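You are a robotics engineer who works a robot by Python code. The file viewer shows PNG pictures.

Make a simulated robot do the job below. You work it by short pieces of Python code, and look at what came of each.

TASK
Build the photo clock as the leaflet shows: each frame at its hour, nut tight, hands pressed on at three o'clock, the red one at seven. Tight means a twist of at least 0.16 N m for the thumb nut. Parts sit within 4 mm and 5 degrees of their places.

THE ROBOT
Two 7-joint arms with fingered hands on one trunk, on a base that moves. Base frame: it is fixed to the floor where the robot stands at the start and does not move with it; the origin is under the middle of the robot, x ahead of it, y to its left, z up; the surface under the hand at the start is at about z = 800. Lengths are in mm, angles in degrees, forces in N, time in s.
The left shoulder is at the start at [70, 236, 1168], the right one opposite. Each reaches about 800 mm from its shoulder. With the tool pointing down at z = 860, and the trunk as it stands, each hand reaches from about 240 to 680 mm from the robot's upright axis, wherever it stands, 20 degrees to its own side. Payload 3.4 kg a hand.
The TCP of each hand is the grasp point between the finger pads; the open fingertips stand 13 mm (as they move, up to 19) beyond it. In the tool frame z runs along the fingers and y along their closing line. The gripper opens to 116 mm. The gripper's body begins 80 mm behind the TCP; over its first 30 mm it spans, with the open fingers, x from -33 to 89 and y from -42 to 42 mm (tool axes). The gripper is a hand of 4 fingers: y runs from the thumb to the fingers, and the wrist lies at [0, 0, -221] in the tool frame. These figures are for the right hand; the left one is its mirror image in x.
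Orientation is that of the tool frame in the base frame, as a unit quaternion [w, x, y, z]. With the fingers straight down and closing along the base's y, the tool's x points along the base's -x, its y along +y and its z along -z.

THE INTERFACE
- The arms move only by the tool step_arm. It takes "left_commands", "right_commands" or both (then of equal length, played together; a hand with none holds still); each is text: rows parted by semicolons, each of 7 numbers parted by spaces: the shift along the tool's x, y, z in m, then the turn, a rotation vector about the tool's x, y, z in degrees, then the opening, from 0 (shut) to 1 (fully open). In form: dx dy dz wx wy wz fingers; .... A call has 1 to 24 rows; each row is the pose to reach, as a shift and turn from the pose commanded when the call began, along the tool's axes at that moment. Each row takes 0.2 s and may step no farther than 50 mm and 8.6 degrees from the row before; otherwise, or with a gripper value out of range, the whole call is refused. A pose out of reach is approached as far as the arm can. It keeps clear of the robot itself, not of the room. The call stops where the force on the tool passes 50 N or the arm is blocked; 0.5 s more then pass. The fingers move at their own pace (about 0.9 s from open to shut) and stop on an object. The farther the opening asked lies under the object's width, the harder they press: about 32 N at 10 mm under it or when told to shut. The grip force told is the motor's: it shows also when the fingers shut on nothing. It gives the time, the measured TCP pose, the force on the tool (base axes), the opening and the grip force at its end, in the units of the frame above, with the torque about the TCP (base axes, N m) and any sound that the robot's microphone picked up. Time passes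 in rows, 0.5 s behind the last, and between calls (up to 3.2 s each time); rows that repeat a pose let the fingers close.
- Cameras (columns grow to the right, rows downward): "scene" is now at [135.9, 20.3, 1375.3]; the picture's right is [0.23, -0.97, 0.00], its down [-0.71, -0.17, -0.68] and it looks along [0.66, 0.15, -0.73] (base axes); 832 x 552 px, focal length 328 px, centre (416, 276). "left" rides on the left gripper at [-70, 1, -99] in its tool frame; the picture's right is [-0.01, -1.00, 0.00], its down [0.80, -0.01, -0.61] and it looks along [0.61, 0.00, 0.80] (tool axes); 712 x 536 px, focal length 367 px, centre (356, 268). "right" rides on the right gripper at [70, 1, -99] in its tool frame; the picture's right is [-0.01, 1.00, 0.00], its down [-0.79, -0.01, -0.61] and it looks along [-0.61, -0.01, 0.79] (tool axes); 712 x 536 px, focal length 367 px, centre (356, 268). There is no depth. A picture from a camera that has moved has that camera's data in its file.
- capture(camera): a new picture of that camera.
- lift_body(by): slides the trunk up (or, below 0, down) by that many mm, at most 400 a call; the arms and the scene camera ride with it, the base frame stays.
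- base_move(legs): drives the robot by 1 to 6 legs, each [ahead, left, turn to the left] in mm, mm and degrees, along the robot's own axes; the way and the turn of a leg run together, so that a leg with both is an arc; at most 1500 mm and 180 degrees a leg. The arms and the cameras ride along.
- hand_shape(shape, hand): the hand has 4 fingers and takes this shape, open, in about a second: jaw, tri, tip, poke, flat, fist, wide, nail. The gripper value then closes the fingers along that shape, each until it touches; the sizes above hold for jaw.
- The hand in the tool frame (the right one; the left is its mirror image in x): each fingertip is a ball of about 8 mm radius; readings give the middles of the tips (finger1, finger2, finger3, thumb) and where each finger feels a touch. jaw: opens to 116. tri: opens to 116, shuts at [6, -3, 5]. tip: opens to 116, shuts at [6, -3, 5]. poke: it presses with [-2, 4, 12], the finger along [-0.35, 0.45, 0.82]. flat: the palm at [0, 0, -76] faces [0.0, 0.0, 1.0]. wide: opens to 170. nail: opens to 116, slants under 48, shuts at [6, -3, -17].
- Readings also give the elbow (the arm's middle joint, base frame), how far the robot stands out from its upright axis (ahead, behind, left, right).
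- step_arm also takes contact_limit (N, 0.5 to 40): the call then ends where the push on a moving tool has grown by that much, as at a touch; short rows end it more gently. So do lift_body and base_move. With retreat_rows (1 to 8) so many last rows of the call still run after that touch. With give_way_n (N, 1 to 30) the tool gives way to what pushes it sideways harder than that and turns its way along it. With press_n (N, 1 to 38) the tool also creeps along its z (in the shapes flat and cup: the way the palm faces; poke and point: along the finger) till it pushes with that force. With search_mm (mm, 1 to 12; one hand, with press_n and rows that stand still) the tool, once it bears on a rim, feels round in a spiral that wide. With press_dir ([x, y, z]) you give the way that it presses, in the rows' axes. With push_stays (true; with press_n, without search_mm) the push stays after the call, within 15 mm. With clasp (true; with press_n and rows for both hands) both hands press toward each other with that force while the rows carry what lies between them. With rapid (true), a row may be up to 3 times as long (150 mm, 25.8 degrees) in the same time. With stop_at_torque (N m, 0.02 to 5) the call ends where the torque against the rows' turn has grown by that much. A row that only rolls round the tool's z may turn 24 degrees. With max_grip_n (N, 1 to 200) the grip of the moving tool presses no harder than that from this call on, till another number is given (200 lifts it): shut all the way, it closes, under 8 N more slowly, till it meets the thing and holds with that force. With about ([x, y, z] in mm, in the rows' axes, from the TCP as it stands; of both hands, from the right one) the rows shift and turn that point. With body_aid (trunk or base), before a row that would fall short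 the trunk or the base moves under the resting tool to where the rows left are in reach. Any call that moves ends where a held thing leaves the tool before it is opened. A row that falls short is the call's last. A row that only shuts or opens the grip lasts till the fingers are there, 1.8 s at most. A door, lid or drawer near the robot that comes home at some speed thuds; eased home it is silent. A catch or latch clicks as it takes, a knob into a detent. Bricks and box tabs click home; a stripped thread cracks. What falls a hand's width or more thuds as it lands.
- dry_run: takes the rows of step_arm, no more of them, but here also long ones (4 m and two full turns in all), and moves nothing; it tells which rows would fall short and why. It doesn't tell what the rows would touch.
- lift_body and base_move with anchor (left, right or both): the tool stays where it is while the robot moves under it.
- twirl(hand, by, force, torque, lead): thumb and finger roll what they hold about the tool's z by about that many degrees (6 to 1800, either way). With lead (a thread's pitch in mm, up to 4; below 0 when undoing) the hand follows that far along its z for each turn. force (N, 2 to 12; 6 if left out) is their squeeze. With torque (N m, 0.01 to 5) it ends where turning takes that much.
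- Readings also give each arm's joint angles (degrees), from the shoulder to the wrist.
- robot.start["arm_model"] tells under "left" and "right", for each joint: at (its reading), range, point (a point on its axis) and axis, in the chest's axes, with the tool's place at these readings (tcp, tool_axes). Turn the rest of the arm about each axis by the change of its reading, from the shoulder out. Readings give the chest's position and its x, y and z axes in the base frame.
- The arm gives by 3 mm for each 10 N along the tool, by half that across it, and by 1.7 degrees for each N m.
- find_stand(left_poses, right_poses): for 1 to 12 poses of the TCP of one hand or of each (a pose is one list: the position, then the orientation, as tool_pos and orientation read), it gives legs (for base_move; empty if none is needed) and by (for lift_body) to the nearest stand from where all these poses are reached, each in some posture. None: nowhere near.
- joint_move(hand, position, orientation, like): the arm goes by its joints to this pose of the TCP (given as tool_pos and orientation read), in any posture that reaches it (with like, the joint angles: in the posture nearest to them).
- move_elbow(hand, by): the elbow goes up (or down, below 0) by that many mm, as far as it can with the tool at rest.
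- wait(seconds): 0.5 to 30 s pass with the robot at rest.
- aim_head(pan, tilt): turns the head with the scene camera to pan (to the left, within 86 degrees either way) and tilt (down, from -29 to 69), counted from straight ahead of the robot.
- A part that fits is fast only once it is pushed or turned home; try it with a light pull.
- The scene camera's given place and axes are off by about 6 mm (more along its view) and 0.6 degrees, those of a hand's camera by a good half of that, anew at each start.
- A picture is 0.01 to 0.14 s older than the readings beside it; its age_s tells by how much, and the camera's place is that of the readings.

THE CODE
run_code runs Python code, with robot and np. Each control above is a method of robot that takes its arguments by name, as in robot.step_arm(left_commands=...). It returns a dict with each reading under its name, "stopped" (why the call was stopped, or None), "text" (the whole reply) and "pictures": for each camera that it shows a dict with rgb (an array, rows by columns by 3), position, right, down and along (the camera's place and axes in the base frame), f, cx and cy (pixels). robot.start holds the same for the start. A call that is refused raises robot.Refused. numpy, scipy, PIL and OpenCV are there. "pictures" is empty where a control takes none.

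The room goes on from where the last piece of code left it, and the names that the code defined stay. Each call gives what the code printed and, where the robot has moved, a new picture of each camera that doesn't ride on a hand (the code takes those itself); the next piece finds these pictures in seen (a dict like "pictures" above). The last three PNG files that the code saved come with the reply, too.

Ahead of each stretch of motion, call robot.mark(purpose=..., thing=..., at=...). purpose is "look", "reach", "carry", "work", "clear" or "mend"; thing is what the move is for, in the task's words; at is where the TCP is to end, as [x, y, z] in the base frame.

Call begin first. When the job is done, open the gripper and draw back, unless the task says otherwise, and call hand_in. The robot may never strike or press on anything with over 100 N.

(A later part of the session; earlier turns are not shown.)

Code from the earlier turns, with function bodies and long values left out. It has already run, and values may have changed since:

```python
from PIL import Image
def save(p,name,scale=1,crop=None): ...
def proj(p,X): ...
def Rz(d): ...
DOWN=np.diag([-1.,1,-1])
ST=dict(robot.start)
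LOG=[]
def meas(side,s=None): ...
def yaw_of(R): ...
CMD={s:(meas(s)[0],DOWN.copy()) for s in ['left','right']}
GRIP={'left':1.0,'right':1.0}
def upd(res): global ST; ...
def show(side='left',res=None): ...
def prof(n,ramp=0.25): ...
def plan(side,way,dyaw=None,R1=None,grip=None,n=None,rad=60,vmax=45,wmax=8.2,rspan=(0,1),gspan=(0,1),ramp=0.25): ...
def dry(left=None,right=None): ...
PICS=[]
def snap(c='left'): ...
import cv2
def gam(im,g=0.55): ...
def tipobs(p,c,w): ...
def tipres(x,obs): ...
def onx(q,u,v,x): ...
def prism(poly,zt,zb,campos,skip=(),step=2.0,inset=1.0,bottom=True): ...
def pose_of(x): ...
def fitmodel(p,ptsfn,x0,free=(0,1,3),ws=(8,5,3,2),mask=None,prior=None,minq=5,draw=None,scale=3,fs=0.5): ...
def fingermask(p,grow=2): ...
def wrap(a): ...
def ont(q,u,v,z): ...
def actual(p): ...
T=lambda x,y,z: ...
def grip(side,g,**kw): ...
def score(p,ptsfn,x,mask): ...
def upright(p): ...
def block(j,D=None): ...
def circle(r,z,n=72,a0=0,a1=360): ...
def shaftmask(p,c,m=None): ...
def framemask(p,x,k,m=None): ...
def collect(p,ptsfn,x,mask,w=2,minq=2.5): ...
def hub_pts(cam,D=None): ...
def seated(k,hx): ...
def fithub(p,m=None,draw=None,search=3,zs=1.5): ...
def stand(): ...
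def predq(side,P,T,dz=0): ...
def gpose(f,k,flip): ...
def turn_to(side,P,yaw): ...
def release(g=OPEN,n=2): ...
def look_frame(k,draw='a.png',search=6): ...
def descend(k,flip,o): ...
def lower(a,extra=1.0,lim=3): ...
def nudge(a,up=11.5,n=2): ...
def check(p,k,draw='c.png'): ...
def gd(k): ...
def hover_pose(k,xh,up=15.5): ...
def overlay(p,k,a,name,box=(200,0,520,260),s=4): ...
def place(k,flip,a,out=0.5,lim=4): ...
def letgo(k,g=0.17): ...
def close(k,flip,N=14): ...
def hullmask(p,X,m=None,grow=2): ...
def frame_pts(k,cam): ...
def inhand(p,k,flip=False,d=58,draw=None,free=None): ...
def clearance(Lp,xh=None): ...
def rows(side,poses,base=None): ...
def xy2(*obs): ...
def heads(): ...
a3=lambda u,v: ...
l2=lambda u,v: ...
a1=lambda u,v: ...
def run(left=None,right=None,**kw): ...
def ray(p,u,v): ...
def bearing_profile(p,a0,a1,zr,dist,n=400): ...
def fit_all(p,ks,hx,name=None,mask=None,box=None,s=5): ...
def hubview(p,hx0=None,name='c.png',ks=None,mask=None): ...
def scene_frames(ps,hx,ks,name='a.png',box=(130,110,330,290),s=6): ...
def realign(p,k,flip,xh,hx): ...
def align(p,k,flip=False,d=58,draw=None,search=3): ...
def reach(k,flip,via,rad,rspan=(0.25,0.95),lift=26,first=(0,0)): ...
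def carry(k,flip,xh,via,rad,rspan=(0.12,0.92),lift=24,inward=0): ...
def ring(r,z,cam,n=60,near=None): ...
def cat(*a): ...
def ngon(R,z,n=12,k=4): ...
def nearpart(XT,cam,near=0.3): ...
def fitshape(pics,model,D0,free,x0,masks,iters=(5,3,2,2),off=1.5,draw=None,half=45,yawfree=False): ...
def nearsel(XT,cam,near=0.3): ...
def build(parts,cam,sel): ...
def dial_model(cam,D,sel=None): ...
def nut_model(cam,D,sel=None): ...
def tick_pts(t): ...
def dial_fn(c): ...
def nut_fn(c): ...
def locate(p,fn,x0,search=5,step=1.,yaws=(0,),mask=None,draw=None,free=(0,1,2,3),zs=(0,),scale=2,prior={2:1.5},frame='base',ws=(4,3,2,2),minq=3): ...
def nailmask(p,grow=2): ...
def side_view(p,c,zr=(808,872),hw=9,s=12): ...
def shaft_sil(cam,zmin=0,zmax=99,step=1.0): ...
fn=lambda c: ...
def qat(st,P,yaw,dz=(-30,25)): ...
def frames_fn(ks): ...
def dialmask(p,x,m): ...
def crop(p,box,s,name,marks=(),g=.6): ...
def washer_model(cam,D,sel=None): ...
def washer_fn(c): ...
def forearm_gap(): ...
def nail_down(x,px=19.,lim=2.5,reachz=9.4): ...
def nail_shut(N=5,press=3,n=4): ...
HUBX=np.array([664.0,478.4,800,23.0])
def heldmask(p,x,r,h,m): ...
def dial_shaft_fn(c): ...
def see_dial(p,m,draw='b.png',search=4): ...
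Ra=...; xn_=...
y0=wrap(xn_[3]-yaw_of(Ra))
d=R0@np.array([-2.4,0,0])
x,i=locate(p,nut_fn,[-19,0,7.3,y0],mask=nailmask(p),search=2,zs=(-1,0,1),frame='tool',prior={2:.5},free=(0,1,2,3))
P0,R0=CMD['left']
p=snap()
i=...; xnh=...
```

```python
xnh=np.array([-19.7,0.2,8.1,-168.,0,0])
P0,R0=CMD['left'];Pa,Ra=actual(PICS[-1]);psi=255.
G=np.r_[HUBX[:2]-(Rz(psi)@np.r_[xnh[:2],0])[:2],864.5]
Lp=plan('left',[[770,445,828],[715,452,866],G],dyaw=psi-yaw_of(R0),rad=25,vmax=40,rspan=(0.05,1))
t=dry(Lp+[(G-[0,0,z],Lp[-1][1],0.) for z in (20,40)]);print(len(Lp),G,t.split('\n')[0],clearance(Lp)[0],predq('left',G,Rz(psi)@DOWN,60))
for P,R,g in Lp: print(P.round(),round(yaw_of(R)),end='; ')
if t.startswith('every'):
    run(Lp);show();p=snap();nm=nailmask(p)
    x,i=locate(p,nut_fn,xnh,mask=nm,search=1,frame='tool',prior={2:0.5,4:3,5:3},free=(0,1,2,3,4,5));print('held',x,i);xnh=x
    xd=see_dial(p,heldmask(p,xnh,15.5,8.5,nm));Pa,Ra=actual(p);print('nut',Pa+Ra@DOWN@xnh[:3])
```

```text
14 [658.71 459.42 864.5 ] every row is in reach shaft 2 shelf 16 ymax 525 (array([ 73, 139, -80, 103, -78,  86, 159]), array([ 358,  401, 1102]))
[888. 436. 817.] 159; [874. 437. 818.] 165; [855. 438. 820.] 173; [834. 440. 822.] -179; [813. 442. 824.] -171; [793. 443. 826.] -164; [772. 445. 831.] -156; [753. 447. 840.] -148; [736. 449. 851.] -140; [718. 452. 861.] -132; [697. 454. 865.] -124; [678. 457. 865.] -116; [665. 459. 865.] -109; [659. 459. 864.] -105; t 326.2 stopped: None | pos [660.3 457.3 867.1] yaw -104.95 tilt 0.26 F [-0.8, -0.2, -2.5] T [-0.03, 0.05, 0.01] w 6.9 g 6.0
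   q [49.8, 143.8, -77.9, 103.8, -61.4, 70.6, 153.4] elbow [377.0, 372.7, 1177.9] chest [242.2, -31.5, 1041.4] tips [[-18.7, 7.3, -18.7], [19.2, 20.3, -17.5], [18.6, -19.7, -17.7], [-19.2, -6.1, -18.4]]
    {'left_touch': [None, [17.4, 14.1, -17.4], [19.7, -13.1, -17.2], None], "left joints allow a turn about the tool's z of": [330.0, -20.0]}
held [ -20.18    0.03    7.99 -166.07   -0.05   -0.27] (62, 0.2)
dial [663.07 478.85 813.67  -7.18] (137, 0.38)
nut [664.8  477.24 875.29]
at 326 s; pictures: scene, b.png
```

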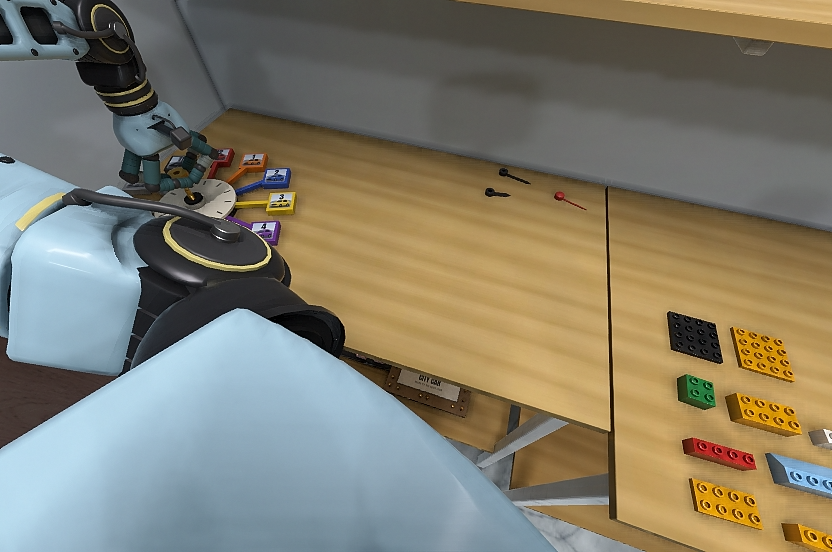

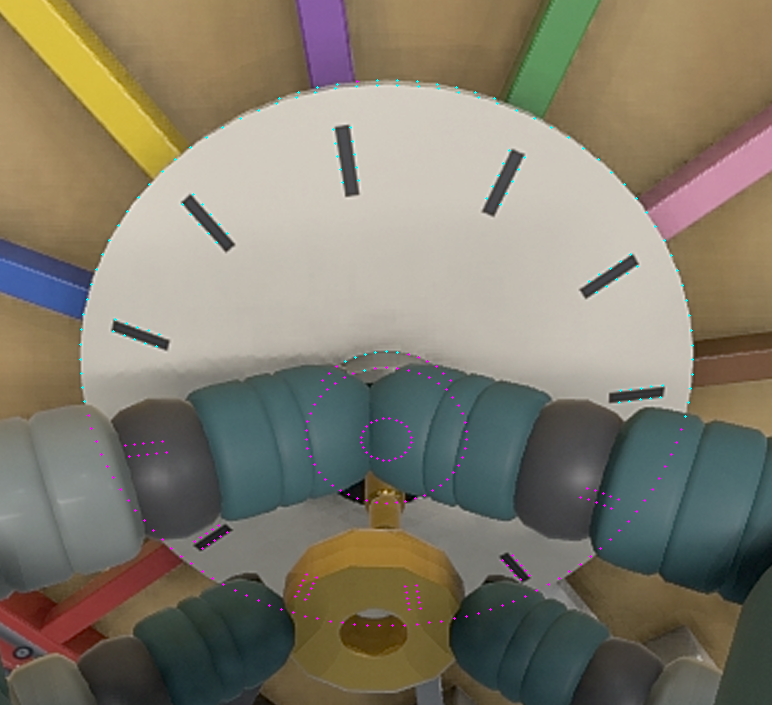

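```python
P0,R0=CMD['left'];W=Pa+Ra@DOWN@xnh[:3];d=np.r_[xd[:2]-W[:2],0]*0.9;zb=W[2]-(xd[2]-812.3)
res=run([(P0+d-[0,0,z],R0,0.) for z in (2,6,10,14,zb-855.5)],contact_limit=2);show()
if res['stopped']: CMD['left']=(np.r_[(P0+d)[:2],meas('left')[0][2]],R0)
p=snap();nm=nailmask(p)
x,i=locate(p,nut_fn,xnh,mask=nm,search=0,frame='tool',prior={2:0.3,4:3,5:3},free=(0,1,2,3,4,5));print('held',x,i);xnh=x
xd=see_dial(p,heldmask(p,xnh,15.5,8.5,nm),draw=None,search=2);Pa,Ra=actual(p);W=Pa+Ra@DOWN@xnh[:3];print('nut',W)
q=upright(p);t,R=pose_of(xnh);ztop=865.5-(W[2]-(xd[2]-812.3));print('pin top above the underside',ztop)
crop(p,(310,265,395,350),11,'a.png',[(proj(q,circle(5.25,8.3,24)[0]@R.T+t),(0,255,255)),(proj(q,circle(1.5,ztop-.5,12)[0]+t),(255,0,255))])
```

```text
t 329.8 stopped: None | pos [659.  458.7 848.2] yaw -104.95 tilt 0.26 F [0.3, 0.4, -0.6] T [0.0, 0.01, -0.03] w 6.9 g 6.2
   q [49.9, 142.7, -80.7, 104.3, -62.5, 67.6, 153.6] elbow [382.3, 378.2, 1176.1] chest [242.2, -31.4, 1041.4] tips [[-18.7, 7.3, -18.7], [19.2, 20.3, -17.5], [18.6, -19.7, -17.7], [-19.2, -6.1, -18.4]]
    {'left_touch': [None, [17.8, 13.7, -16.9], [19.8, -13.8, -16.6], None], "left joints allow a turn about the tool's z of": [330.0, -30.0]}
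held [ -18.8    -0.09    9.   -165.76    0.73    0.58] (62, 0.18)
dial [664.26 479.85 812.54  -7.09] (120, 0.36)
nut [664.09 478.1  855.94]
pin top above the underside 9.793268193565723
at 330 s; pictures: scene, a.png
```

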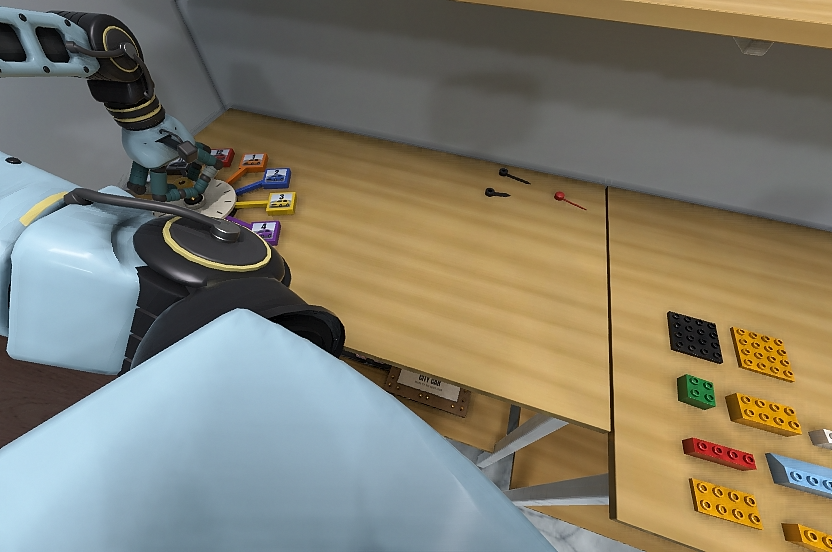

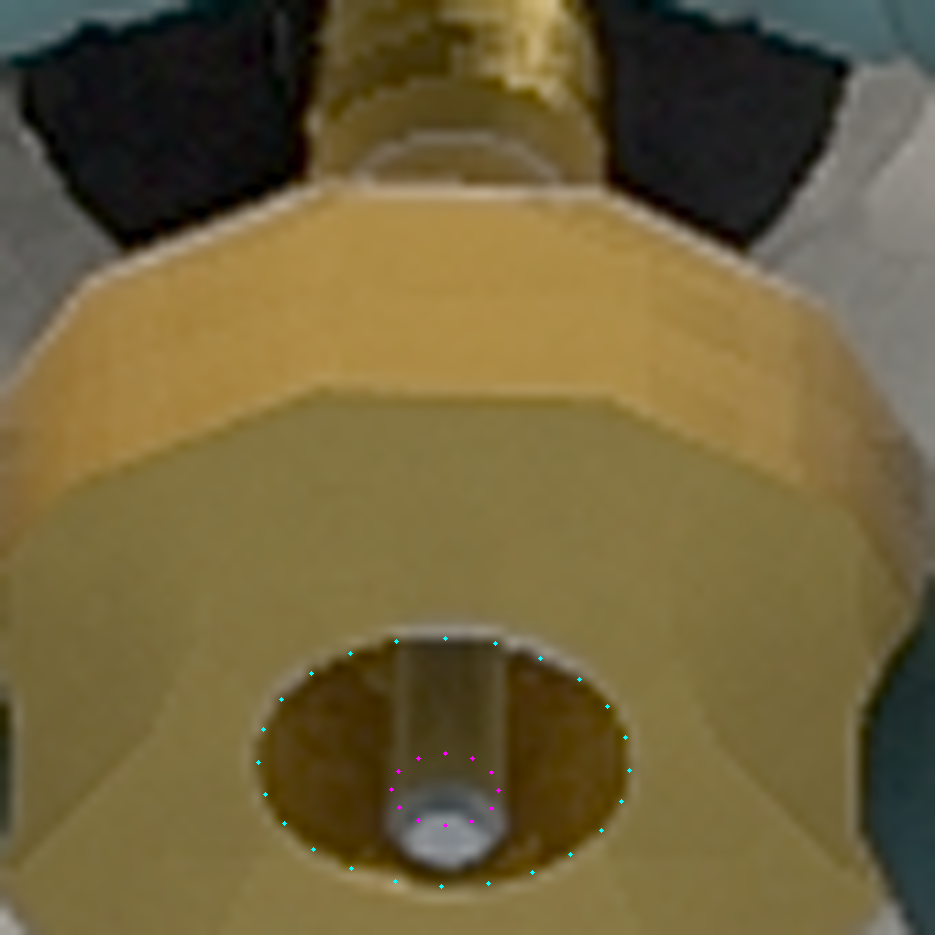

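```python
P0,R0=CMD['left'];d=R0@np.array([1.0,0,0]);d[2]=0
seq=[(P0+d-[0,0,z],R0,0.) for z in (2,6,10,13,15,16.5,18,19.5,21,22.5,24,26,28)]
res=run(seq,contact_limit=2);show()
if res['stopped']: CMD['left']=(np.r_[seq[-1][0][:2],meas('left')[0][2]],R0)
def nutmask(p,x): return hullmask(upright(p),np.vstack([circle(5.2,8,12)[0],circle(4,45,12)[0]])+np.r_[x[:3]],nailmask(p))
def see_nut(x0,name='a.png',search=1.5,yaws=(0,),zs=(0,)):
    p=snap();nm=nailmask(p)
    x,i=locate(p,nut_fn,x0,mask=nutmask(p,x0),search=search,step=.5,yaws=yaws,zs=zs,frame='tool',prior={2:0.5,4:3,5:3},free=(0,1,2,3,4,5))
    xd=see_dial(p,heldmask(p,x,15.5,8.5,nm),draw=None,search=2);Pa,Ra=actual(p);W=Pa+Ra@DOWN@x[:3]
    print('held',x,i,'nut-dial',W-xd[:3],'underside z %.1f'%(W[2]-xd[2]+812.3),'nut yaw %.1f'%(yaw_of(Ra)+x[3]))
    t,R=pose_of(x);c=proj(upright(p),x[None,:3])[0].astype(int);crop(p,(c[0]-90,c[1]-70,c[0]+90,c[1]+110),5,name,[(proj(upright(p),nut_fn(R.T@(upright(p)['position']-t))[0]@R.T+t),(0,255,255))]);return x,xd
xnh,xd=see_nut(np.r_[-19.3,0,8.6,xnh[3],0,0])
```

```text
STOPPED stopped in row 10 (left hand): the force on the tool changed by as much as was asked; the commanded pose now lies on the row's line, as far along as the tool got
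t 334.5 stopped: stopped in row 10 (left hand): the force on the tool changed by as much as was asked; the commanded pose now lies on the row's line, as far along as the tool got | pos [658.8 459.7 829. ] yaw -104.95 tilt 0.26 F [-1.9, -0.2, 0.7] T [0.02, -0.04, 0.01] w 6.8 g 5.9
   q [49.8, 141.0, -83.4, 104.2, -63.4, 64.5, 154.0] elbow [386.4, 379.3, 1166.2] chest [241.8, -31.7, 1041.3] tips [[-18.7, 7.3, -18.7], [19.1, 18.1, -18.0], [19.0, -19.9, -18.4], [-19.2, -6.1, -18.4]]
    {'left_touch': [None, [17.1, 13.8, -15.8], [19.1, -13.7, -15.8], None], "left joints allow a turn about the tool's z of": [330.0, -60.0], 'stopped in row 10 (left hand)': "the force on the tool changed by as much as was asked; the commanded pose now lies on the row's line, as far along as the tool got"}
dial [662.72 479.93 813.66  -7.01] (139, 0.47)
held [ -18.06   -0.27    8.48 -168.91    0.9     0.13] (35, 0.1) nut-dial [-0.02 -1.02 23.33] underside z 835.6 nut yaw -273.8
at 335 s; pictures: scene, a.png
```

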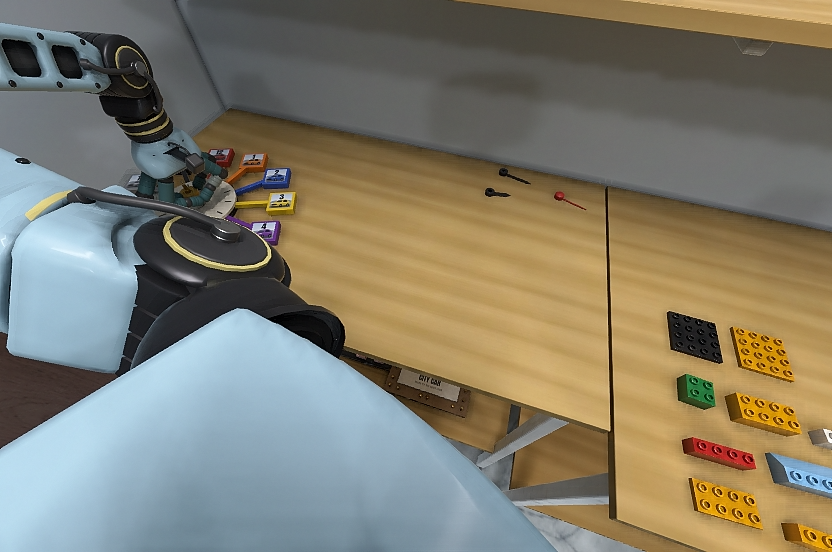

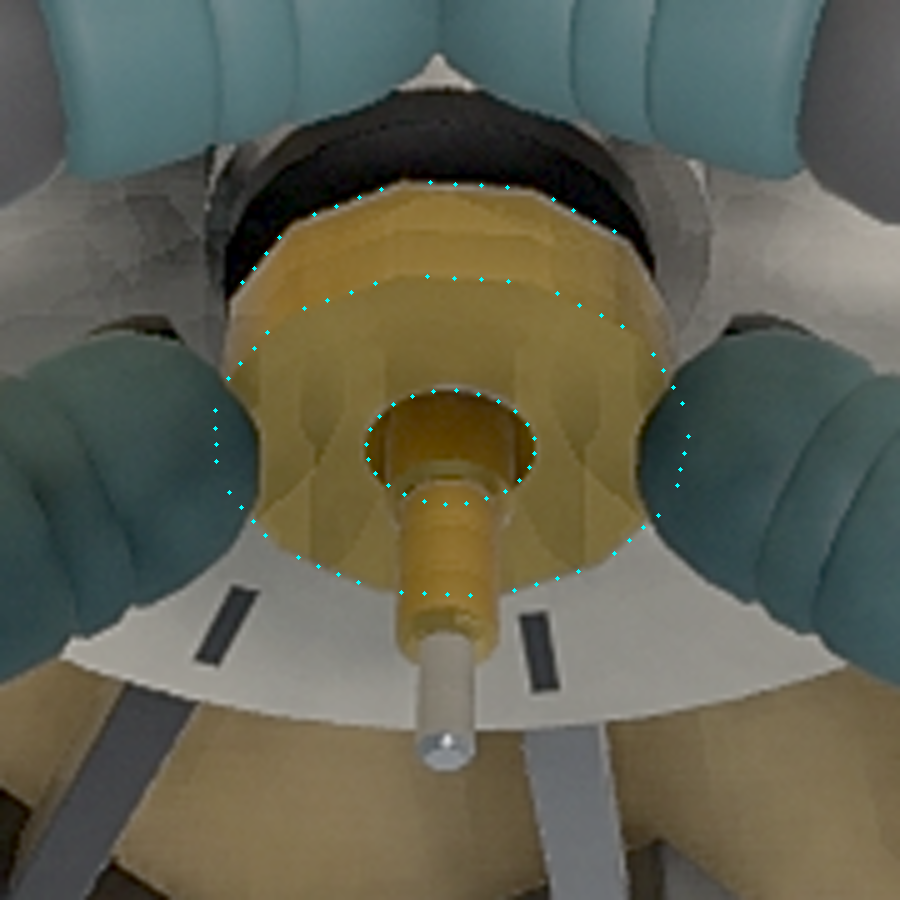

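```python
def turn_about(ang,step,ab,g,dz=0.,pre=(0,0),**kw):
    """roll about the point ab (tool axes); positive = clockwise seen from above"""
    P0,R0=CMD['left'];n=int(np.ceil(abs(ang)/step));assert n<=24
    A=np.r_[0,prof(n,0.12)][1:]*ang if n>3 else np.linspace(0,ang,n+1)[1:]
    while np.max(abs(np.diff(np.r_[0,A])))>step+1e-6 and n<24:
        n+=1;A=prof(n,0.12)*ang
    gs=g if np.ndim(g) else [g]*n
    txt='; '.join('%.5f %.5f %.5f 0 0 %.3f %.4f'%(pre[0]/1000,pre[1]/1000,dz*a/ang/1000,a,gg) for a,gg in zip(A,gs))
    if ab is not None: kw['about']=[float(v) for v in ab]
    res=upd(robot.step_arm(left_commands=txt,**kw));GRIP['left']=gs[-1]
    ab=np.zeros(3) if ab is None else np.array(ab,float);C=P0+R0@(ab+[pre[0],pre[1],dz]);short=[k for k in res if 'out of reach' in k]
    if res['stopped'] or short:
        print('STOPPED',res['stopped'],[res[k] for k in short]);R1=Rz(yaw_of(meas('left')[1]))@DOWN
    else: R1=Rz(-ang)@R0
    P1=C-R1@ab
    if 'press_n' in kw or res['stopped']: P1[2]=meas('left')[0][2]
    CMD['left']=(P1,R1);return res
robot.mark(purpose="work",thing="thumb nut",at=[645.,485.,820.])
z0=meas('left')[0][2]
res=turn_about(150,8.5,[18.5,0.1,0],0.,press_n=2,stop_at_torque=0.13);show()
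xnh,xd=see_nut(xnh)
```

```text
t 339.2 stopped: None | pos [658.8 496.2 827.5] yaw 105.02 tilt 0.16 F [-0.9, 1.9, 2.4] T [-0.09, 0.0, 0.01] w 6.8 g 5.8
   q [64.7, 137.6, -86.3, 95.4, -72.4, 75.1, 0.9] elbow [379.0, 398.1, 1122.0] chest [241.8, -31.2, 1041.4] tips [[-18.7, 7.3, -18.7], [19.8, 18.7, -19.4], [18.5, -18.3, -17.5], [-19.2, -6.1, -18.4]]
    {'left_touch': [None, [18.4, 14.5, -16.4], [18.9, -13.6, -16.1], None], "left joints allow a turn about the tool's z of": [170.0, -250.0]}
dial [663.32 479.24 813.    -7.16] (121, 0.46)
held [ -16.75   -0.07    9.03 -167.39    1.53    0.38] (32, 0.1) nut-dial [-0.05  1.65 23.37] underside z 835.7 nut yaw -62.4
at 339 s; pictures: scene, a.png
```

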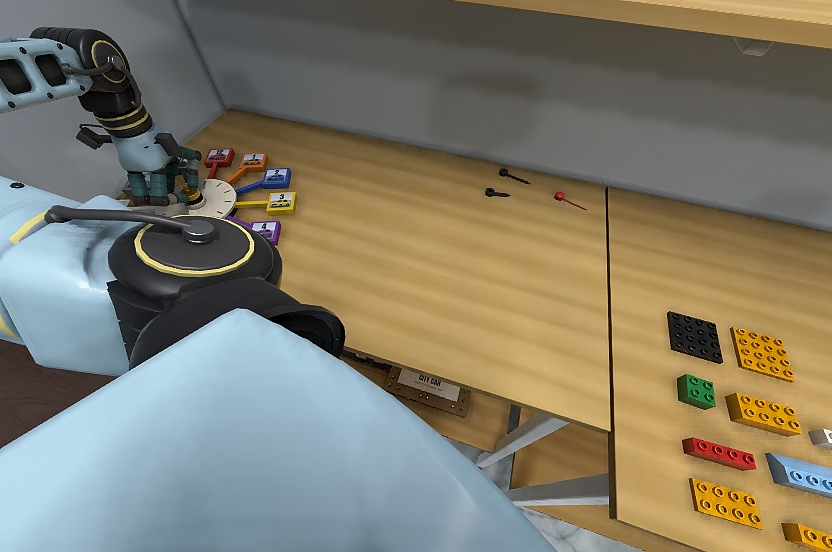

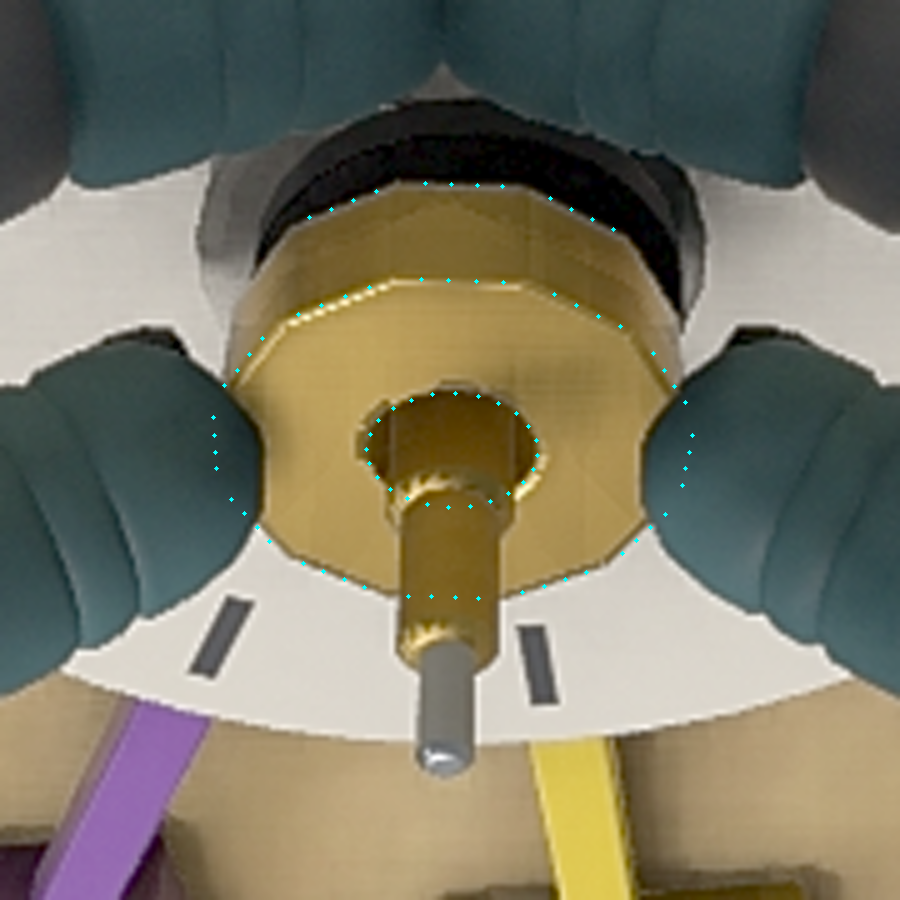

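```python
def nut_height(p,x):
    """underside of the nut, from the pin's top in the same picture"""
    q=upright(p);top=x[:3]+[0,0,8.3];rho=x[0]-q['position'][0]
    best=None
    def fn(c): return cat(nearpart(circle(1.5,-0.6,24),-c,0.2),(np.array([[0,sg*1.5,-z] for sg in(-1,1) for z in (1,2,3,4,5)],float),np.tile([0,0,1.],(10,1))))
    z=max(np.arange(15,32,.25),key=lambda z:max(score(q,fn,[top[0],top[1]+j,top[2]+z,0],None) for j in (-.5,0,.5)))
    y,i=fitmodel(q,fn,[top[0],top[1],top[2]+z,0],free=(1,2),ws=(2,1.5),minq=3)
    return round(865.5-(y[2]-x[2]),2),round(y[1]-x[1],2),i
PN=[(PICS[-2],np.array([-18.06,-0.27,8.48,-168.91,0,0])),(PICS[-1],xnh.copy())]
for p,x in PN: print(nut_height(p,x))
try:
    res=turn_about(160,16,[18.3,0.1,0],0.,pre=(-0.8,0),press_n=2,stop_at_torque=0.13)
except robot.Refused as e:
    print('refused',e);res=turn_about(160,8.5,[18.3,0.1,0],0.,pre=(-0.8,0),press_n=2,stop_at_torque=0.13)
show();xnh,xd=see_nut(xnh);print(nut_height(PICS[-1],xnh));PN.append((PICS[-1],xnh.copy()))
```

```text
(np.float64(835.07), np.float64(-0.02), (21, 0.23))
(np.float64(835.19), np.float64(0.04), (16, 0.13))
refused row 1 steps farther than a row can; nothing moved
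t 346.1 stopped: None | pos [674.1 463.8 829.2] yaw -55.18 tilt 0.49 F [0.7, -1.9, 2.1] T [0.07, 0.01, 0.1] w 6.5 g 5.4
   q [70.9, 136.1, -85.2, 100.8, -78.3, 79.1, -151.0] elbow [376.8, 403.3, 1100.6] chest [241.9, -32.0, 1041.4] tips [[-19.5, 6.7, -18.6], [19.8, 18.7, -19.4], [18.5, -18.3, -17.5], [-19.2, -6.1, -18.4]]
    {'left_touch': [None, [18.6, 14.5, -15.3], [19.0, -13.6, -15.6], None], "left joints allow a turn about the tool's z of": [20.0, -360.0]}
dial [663.8  478.63 813.    -7.14] (132, 0.43)
held [ -16.08   -0.11    8.93 -167.13    2.04    0.15] (32, 0.21) nut-dial [ 1.52 -1.83 23.22] underside z 835.5 nut yaw -222.2
(np.float64(834.19), np.float64(0.08), (21, 0.13))
at 346 s; pictures: scene, a.png
```

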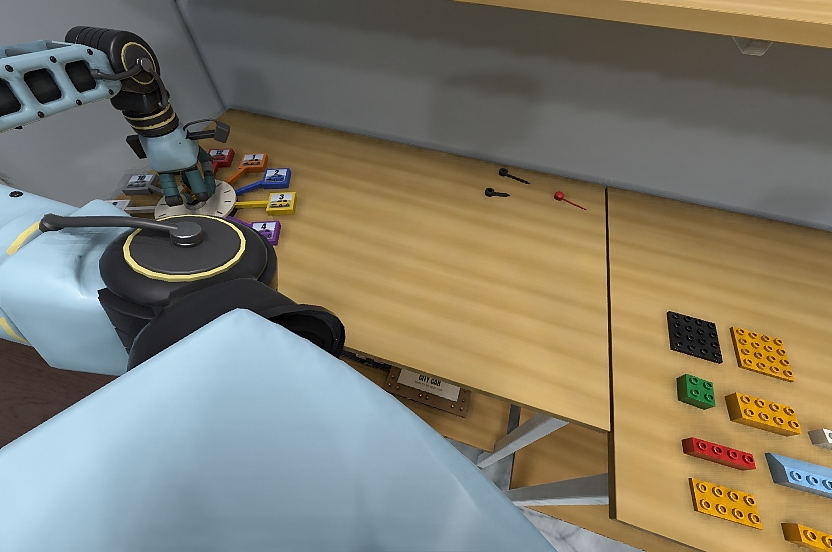

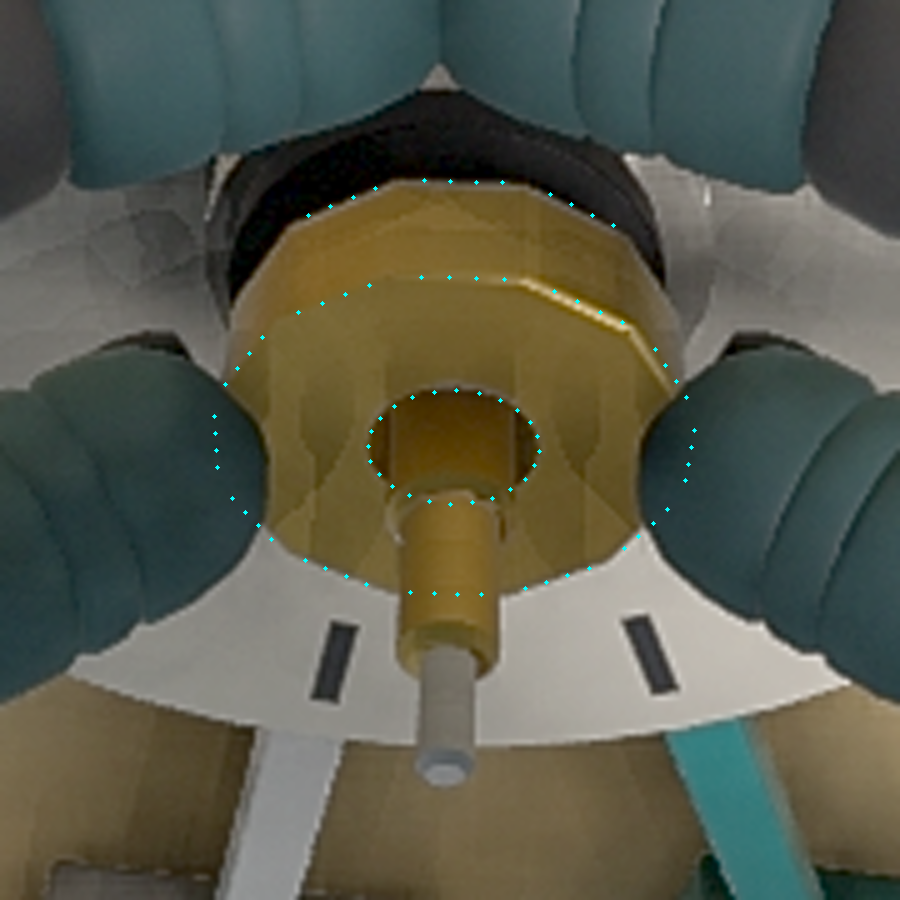

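```python
def roll(ang,g,first=None,lead=0,**kw):
    """rows that first shift and set the grip, then only roll; positive = clockwise from above"""
    P0,R0=CMD['left'];first=first or [];sh=np.array(first[-1][0],float) if first else np.zeros(3)
    n=int(np.ceil(abs(ang)/23.9))
    while n<24-len(first):
        A=prof(n,0.1)*ang
        if np.max(abs(np.diff(np.r_[0,A])))<=23.9: break
        n+=1
    txt=['%.5f %.5f %.5f 0 0 0 %.4f'%(*(np.array(s)/1000),gg) for s,gg in first]+['%.5f %.5f %.5f 0 0 %.3f %.4f'%(*(sh/1000),a,g) for a in A]
    res=upd(robot.step_arm(left_commands='; '.join(txt),**kw));GRIP['left']=g;short=[k for k in res if 'out of reach' in k]
    R1=Rz(-ang)@R0
    if res['stopped'] or short: print('STOPPED',res['stopped'],[res[k] for k in short]);R1=Rz(yaw_of(meas('left')[1]))@DOWN
    CMD['left']=(P0+R0@sh,R1);return res
robot.mark(purpose="work",thing="thumb nut",at=[664.,478.,822.])
res=roll(-308,0.22,first=[((0,0,-0.3),0.30),((8,0,1),0.30),((16.8,0.1,3.2),0.26)]);show()
yw=xnh[3]+yaw_of(meas('left',LOG[-2])[1])-yaw_of(meas('left')[1]);yw=(yw+15)%30-15
xnh,xd=see_nut(np.array([0,0,11.5,yw,0,0]),search=3,yaws=(-5,0,5),zs=(-1,0,1));print(nut_height(PICS[-1],xnh))
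```

```text
t 351.0 stopped: None | pos [665.8 478.2 824.5] yaw -107.15 tilt 0.26 F [-1.2, 0.2, -0.8] T [-0.01, -0.01, 0.01] w 24.4 g 0.1
   q [28.1, 140.0, -83.0, 98.8, -42.4, 53.1, 138.0] elbow [444.5, 352.4, 1212.2] chest [241.5, -33.0, 1041.4] tips [[-19.0, 20.5, -17.5], [18.8, 21.4, -16.7], [19.0, -21.0, -17.2], [-19.0, -19.7, -16.5]]
    {"left joints allow a turn about the tool's z of": [320.0, -90.0]}
dial [662.29 479.14 812.65  -7.08] (166, 0.51)
held [ 0.79 -1.16 11.64  5.15 -0.96  1.25] (60, 0.22) nut-dial [ 0.26 -0.59 21.87] underside z 834.2 nut yaw -101.8
(np.float64(831.76), np.float64(-0.39), (15, 0.3))
at 351 s; pictures: scene, a.png
```

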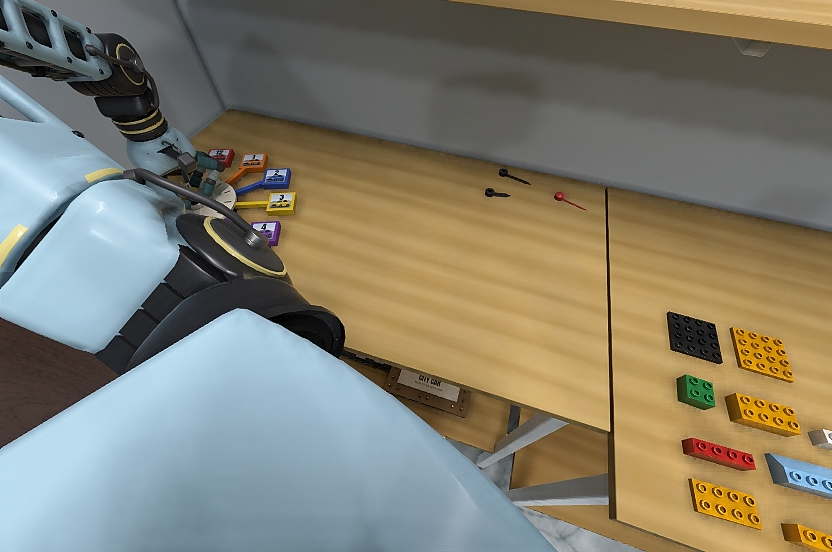

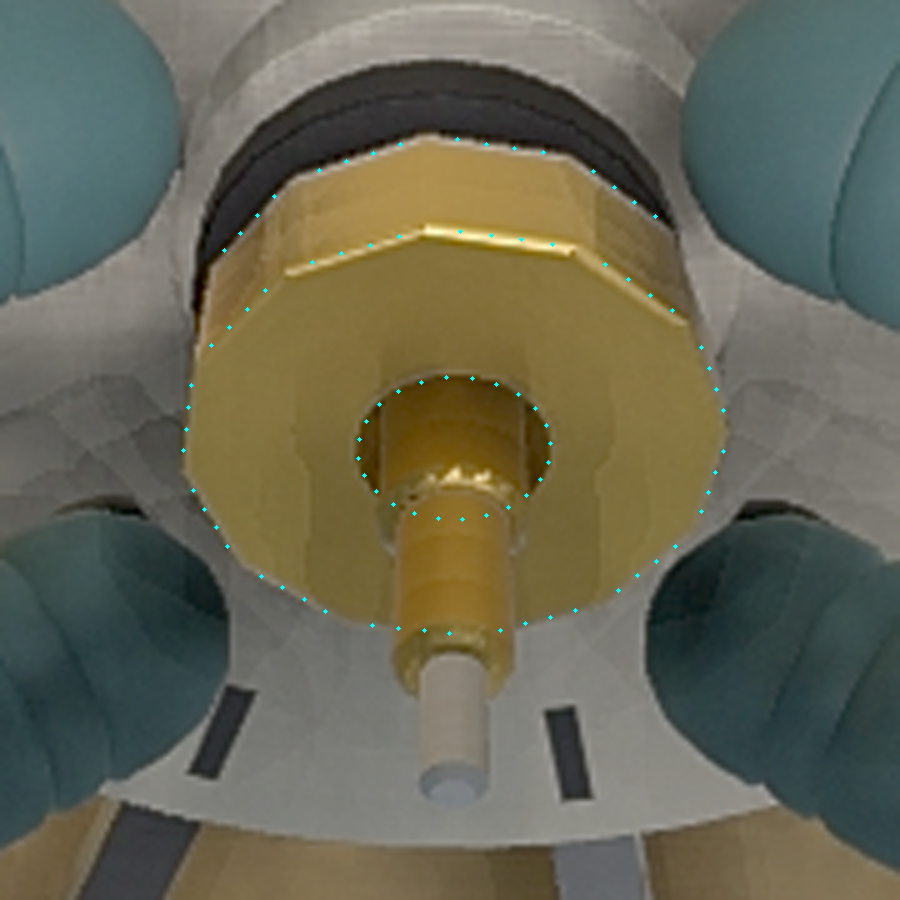

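```python
res=roll(296,0.,first=[((-0.5,-1.1,1.5),0.22),((-0.5,-1.1,1.5),0.0)],max_grip_n=14,stop_at_torque=0.12);show()
p=snap();save(p,'b.png',1.3)
xnh,xd=see_nut(np.array([0,0,11.5,xnh[3],0,0]),search=2,yaws=(-10,-5,0,5,10,15),zs=(-1,0,1));print(nut_height(PICS[-1],xnh))
```

```text
t 355.7 stopped: None | pos [663.6 477.9 820.9] yaw -42.92 tilt 0.32 F [0.0, 1.4, 0.1] T [-0.04, -0.04, 0.04] w 0.1 g 13.9
   q [70.2, 137.6, -86.8, 99.6, -77.4, 77.6, -142.1] elbow [375.0, 403.4, 1099.6] chest [242.1, -30.6, 1037.9] tips [[-18.2, 5.8, -19.4], [19.5, 4.9, -18.6], [18.8, -5.1, -19.6], [-19.5, -3.9, -18.5]]
    {'left_touch': [[-14.0, 1.8, -18.7], [14.0, 3.8, -18.6], [14.2, -3.3, -18.3], [-14.0, -2.0, -18.5]], "left joints allow a turn about the tool's z of": [30.0, -360.0]}
dial [663.25 477.16 812.82  -7.46] (103, 0.32)
held [-1.81  0.06 12.68 -8.75  0.26  1.28] (8, 0.15) nut-dial [-0.67  1.58 19.42] underside z 831.7 nut yaw -51.7
(np.float64(832.75), np.float64(-0.21), (21, 0.56))
at 356 s; pictures: scene, b.png, a.png
```

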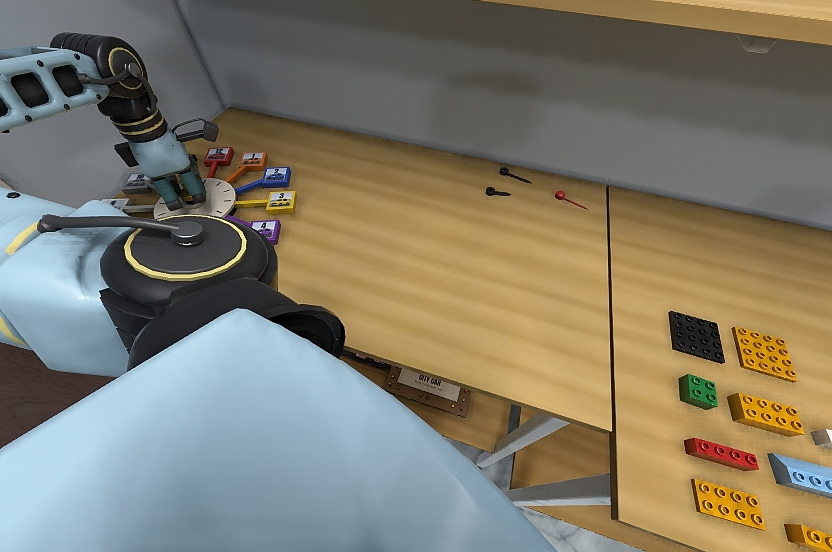

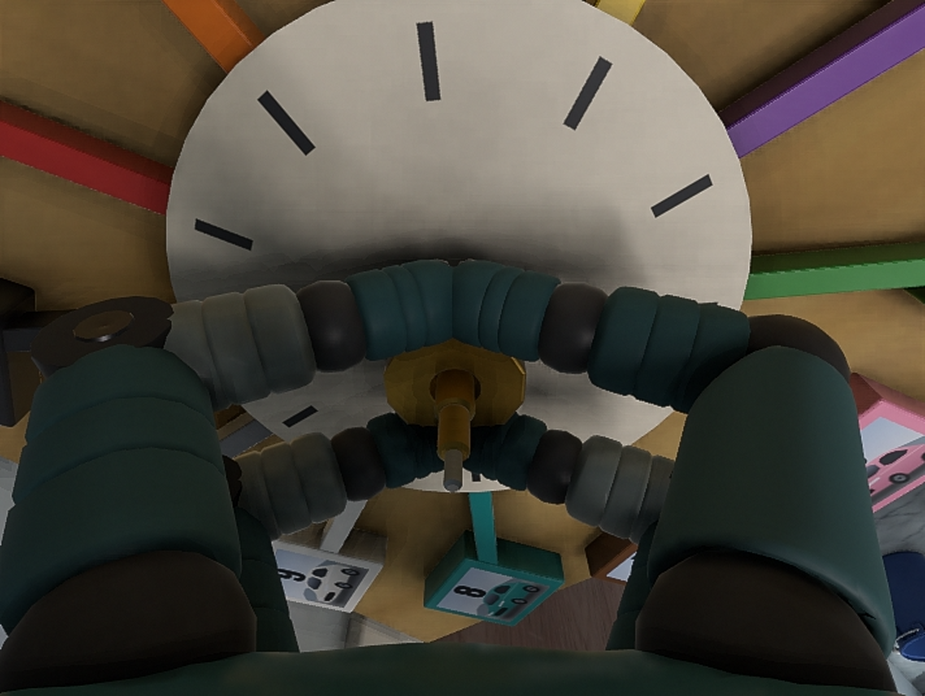

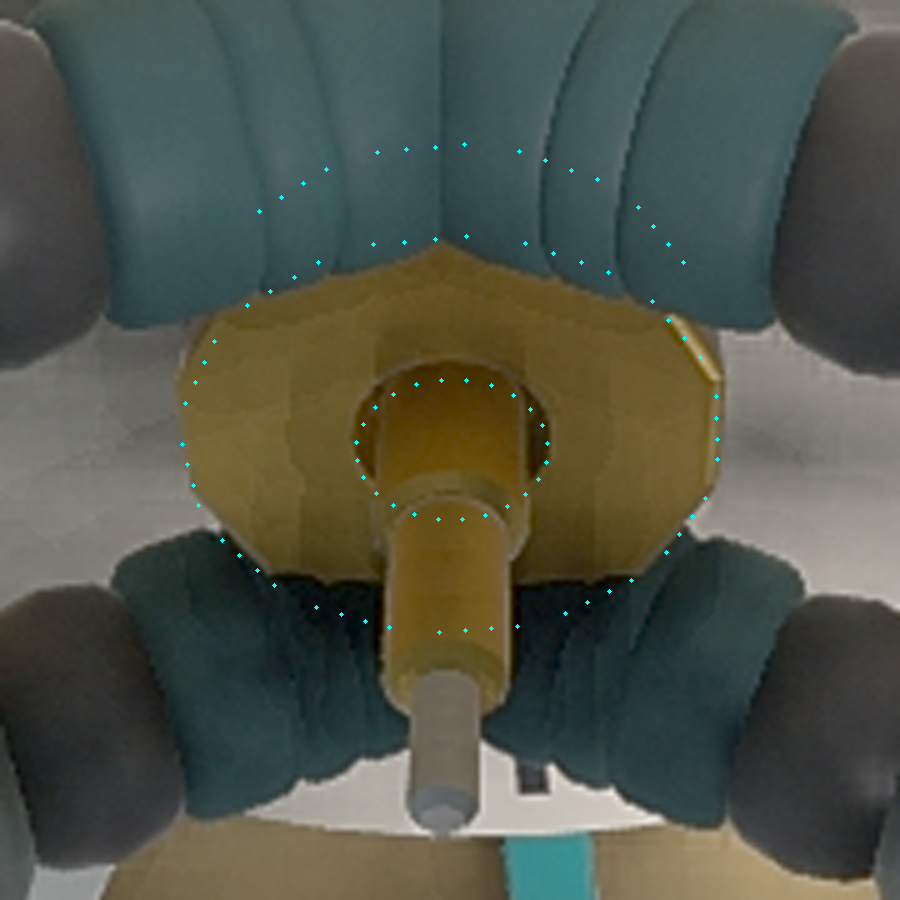

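```python
res=roll(-280,0.22,first=[((0,0,0),0.22)]);show()
xnh,xd=see_nut(np.array([0,0,11.5,0,0,0]),search=2,yaws=(-10,-5,0,5,10,15),zs=(-1,0,1));print(nut_height(PICS[-1],xnh))
```

```text
t 359.8 stopped: None | pos [663.4 478.6 822.1] yaw -123.03 tilt 0.41 F [0.5, -0.1, -0.3] T [-0.02, -0.04, 0.01] w 25.4 g 0.1
   q [32.3, 139.9, -83.4, 99.2, -46.8, 55.0, 124.7] elbow [432.7, 359.2, 1204.0] chest [241.9, -31.7, 1039.9] tips [[-19.3, 21.1, -17.1], [18.6, 20.6, -16.9], [18.1, -20.9, -17.5], [-18.9, -19.7, -17.0]]
    {"left joints allow a turn about the tool's z of": [310.0, -110.0]}
dial [663.11 478.3  813.46  -7.42] (151, 0.5)
held [ 0.49  0.1  11.55  4.83 -2.72  0.34] (53, 0.37) nut-dial [ 0.08 -0.51 20.77] underside z 833.1 nut yaw -118.0
(np.float64(834.26), np.float64(-0.1), (19, 0.12))
at 360 s; pictures: scene, a.png
```

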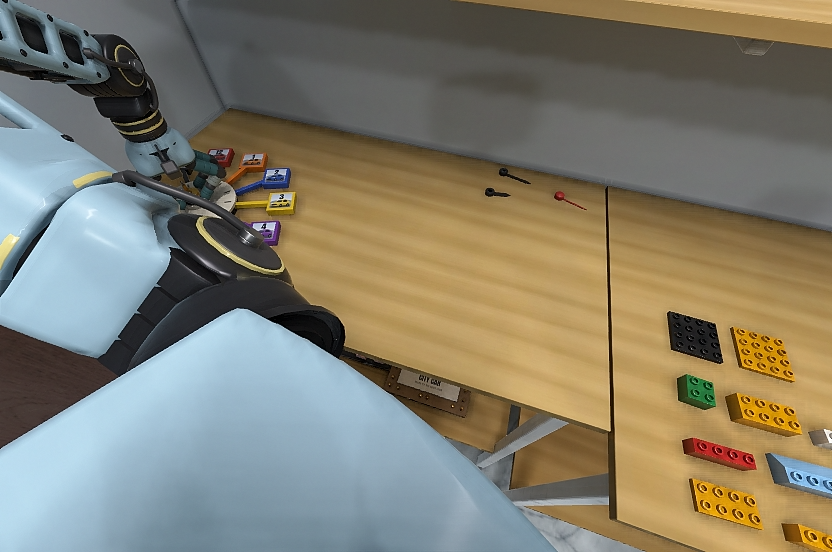

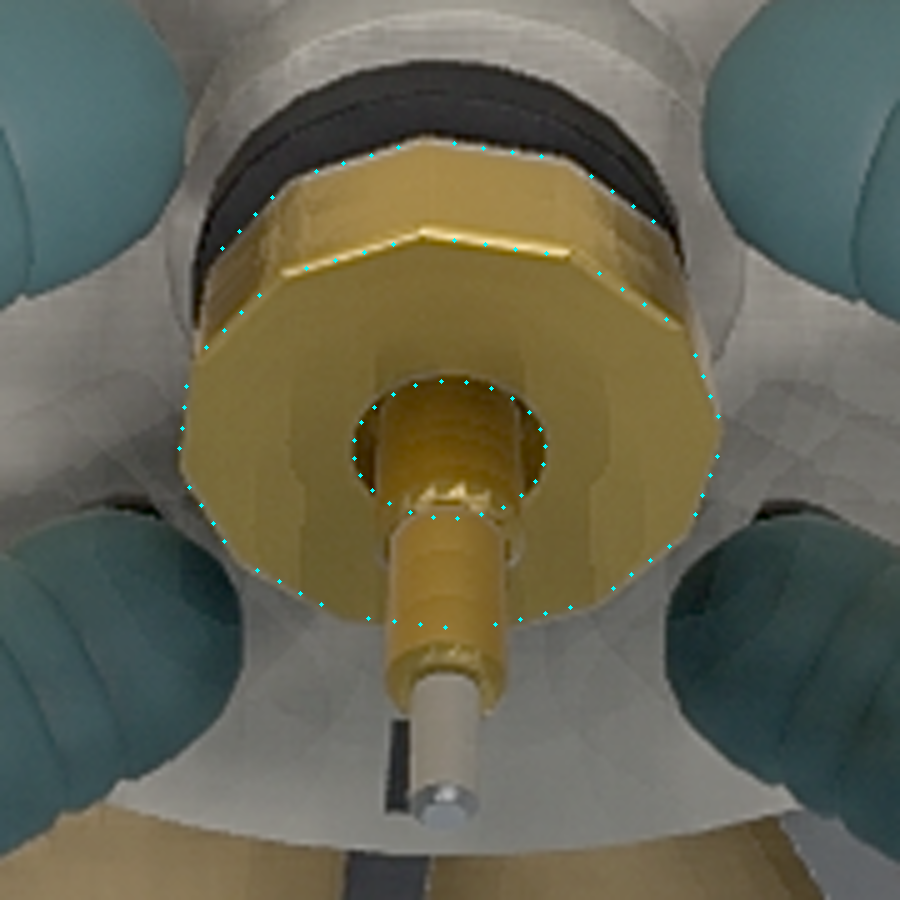

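```python
ims=[]
for p in (PICS[-4],PICS[-1]):
    ims.append(cv2.resize(gam(p['rgb'],.6)[185:385,285:425],None,fx=5,fy=5,interpolation=cv2.INTER_CUBIC))
Image.fromarray(np.hstack(ims)).save('a.png')
for p in (PICS[-4],PICS[-1]): print(actual(p)[0],p['id'])
```

```text
[663.8  478.94 822.88] 148
[663.27 478.25 822.67] 151
at 360 s; pictures: a.png
```

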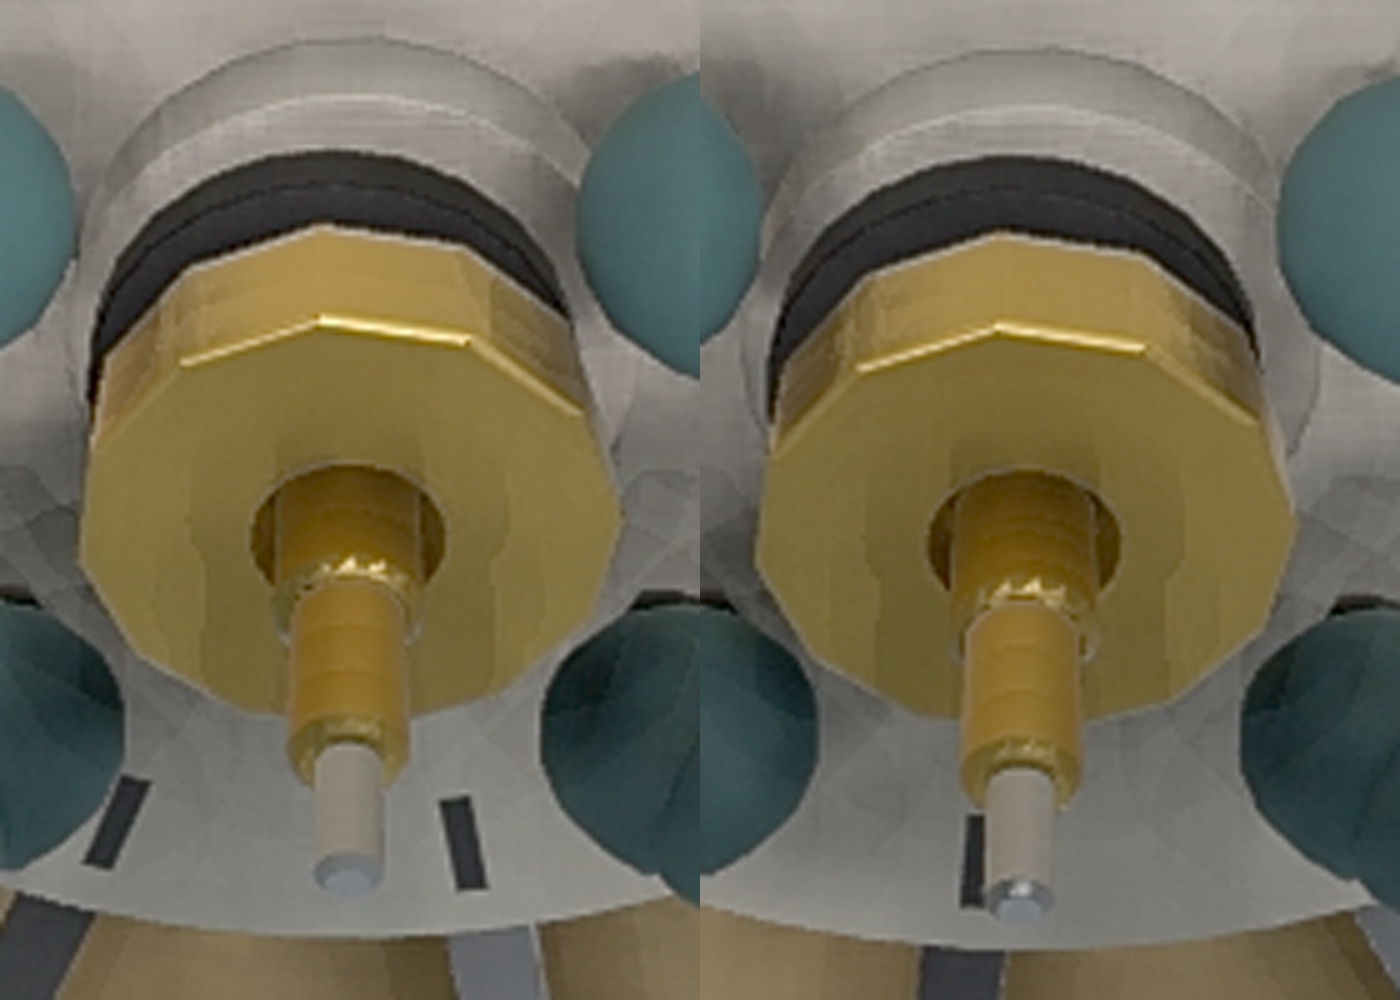

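```python
def cycle(xnh,ang=295,dz=0.85):
    sh=(float(np.clip(-xnh[0]*.5,-1,1)),float(np.clip((xnh[1]-0.2)*.5,-1,1)),dz)
    res=roll(ang,0.,first=[(sh,0.22),(sh,0.0)],max_grip_n=14,stop_at_torque=0.10)
    print('  stroke: t',ST['t'],'T',ST['left_ft_torque'],'F',ST['left_contact_force'],'q7',ST['left_joint angles'][6],res.get('sound'))
    if res['stopped']: return None,None
    roll(-ang,0.22,first=[((0,0,0),0.22)])
    return see_nut(np.array([0,0,11.5,0,0,0]),search=2,yaws=(-10,-5,0,5,10,15),zs=(-1,0,1))
for n in range(3):
    r=cycle(xnh,dz=float(np.clip(12.3-xnh[2],0.3,1.5)))
    if r[0] is None: break
    xnh,xd=r
show()
```

```text
STOPPED stopped in row 16 (left hand): the torque grew by the amount asked; the commanded pose is now the measured one []
  stroke: t 364.6 T [-0.05, -0.01, -0.05] F [0.7, -0.6, 0.8] q7 -152.5 None
t 364.6 stopped: stopped in row 16 (left hand): the torque grew by the amount asked; the commanded pose is now the measured one | pos [663.6 478.2 820.8] yaw -53.49 tilt 0.00 F [0.7, -0.6, 0.8] T [-0.05, -0.01, -0.05] w 0.1 g 14.1
   q [72.2, 137.4, -87.8, 99.3, -78.5, 78.1, -152.5] elbow [371.4, 402.0, 1097.6] chest [242.1, -31.4, 1044.0] tips [[-19.8, 4.9, -18.2], [19.7, 2.5, -18.5], [18.8, -7.1, -19.5], [-18.8, -3.1, -17.2]]
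    {'left_touch': [[-14.8, 1.9, -15.5], [13.9, 1.4, -17.1], [14.1, -3.8, -20.0], [-15.3, -0.5, -16.8]], "left joints allow a turn about the tool's z of": [20.0, -360.0], 'stopped in row 16 (left hand)': 'the torque grew by the amount asked; the commanded pose is now the measured one'}
at 365 s; pictures: scene
```

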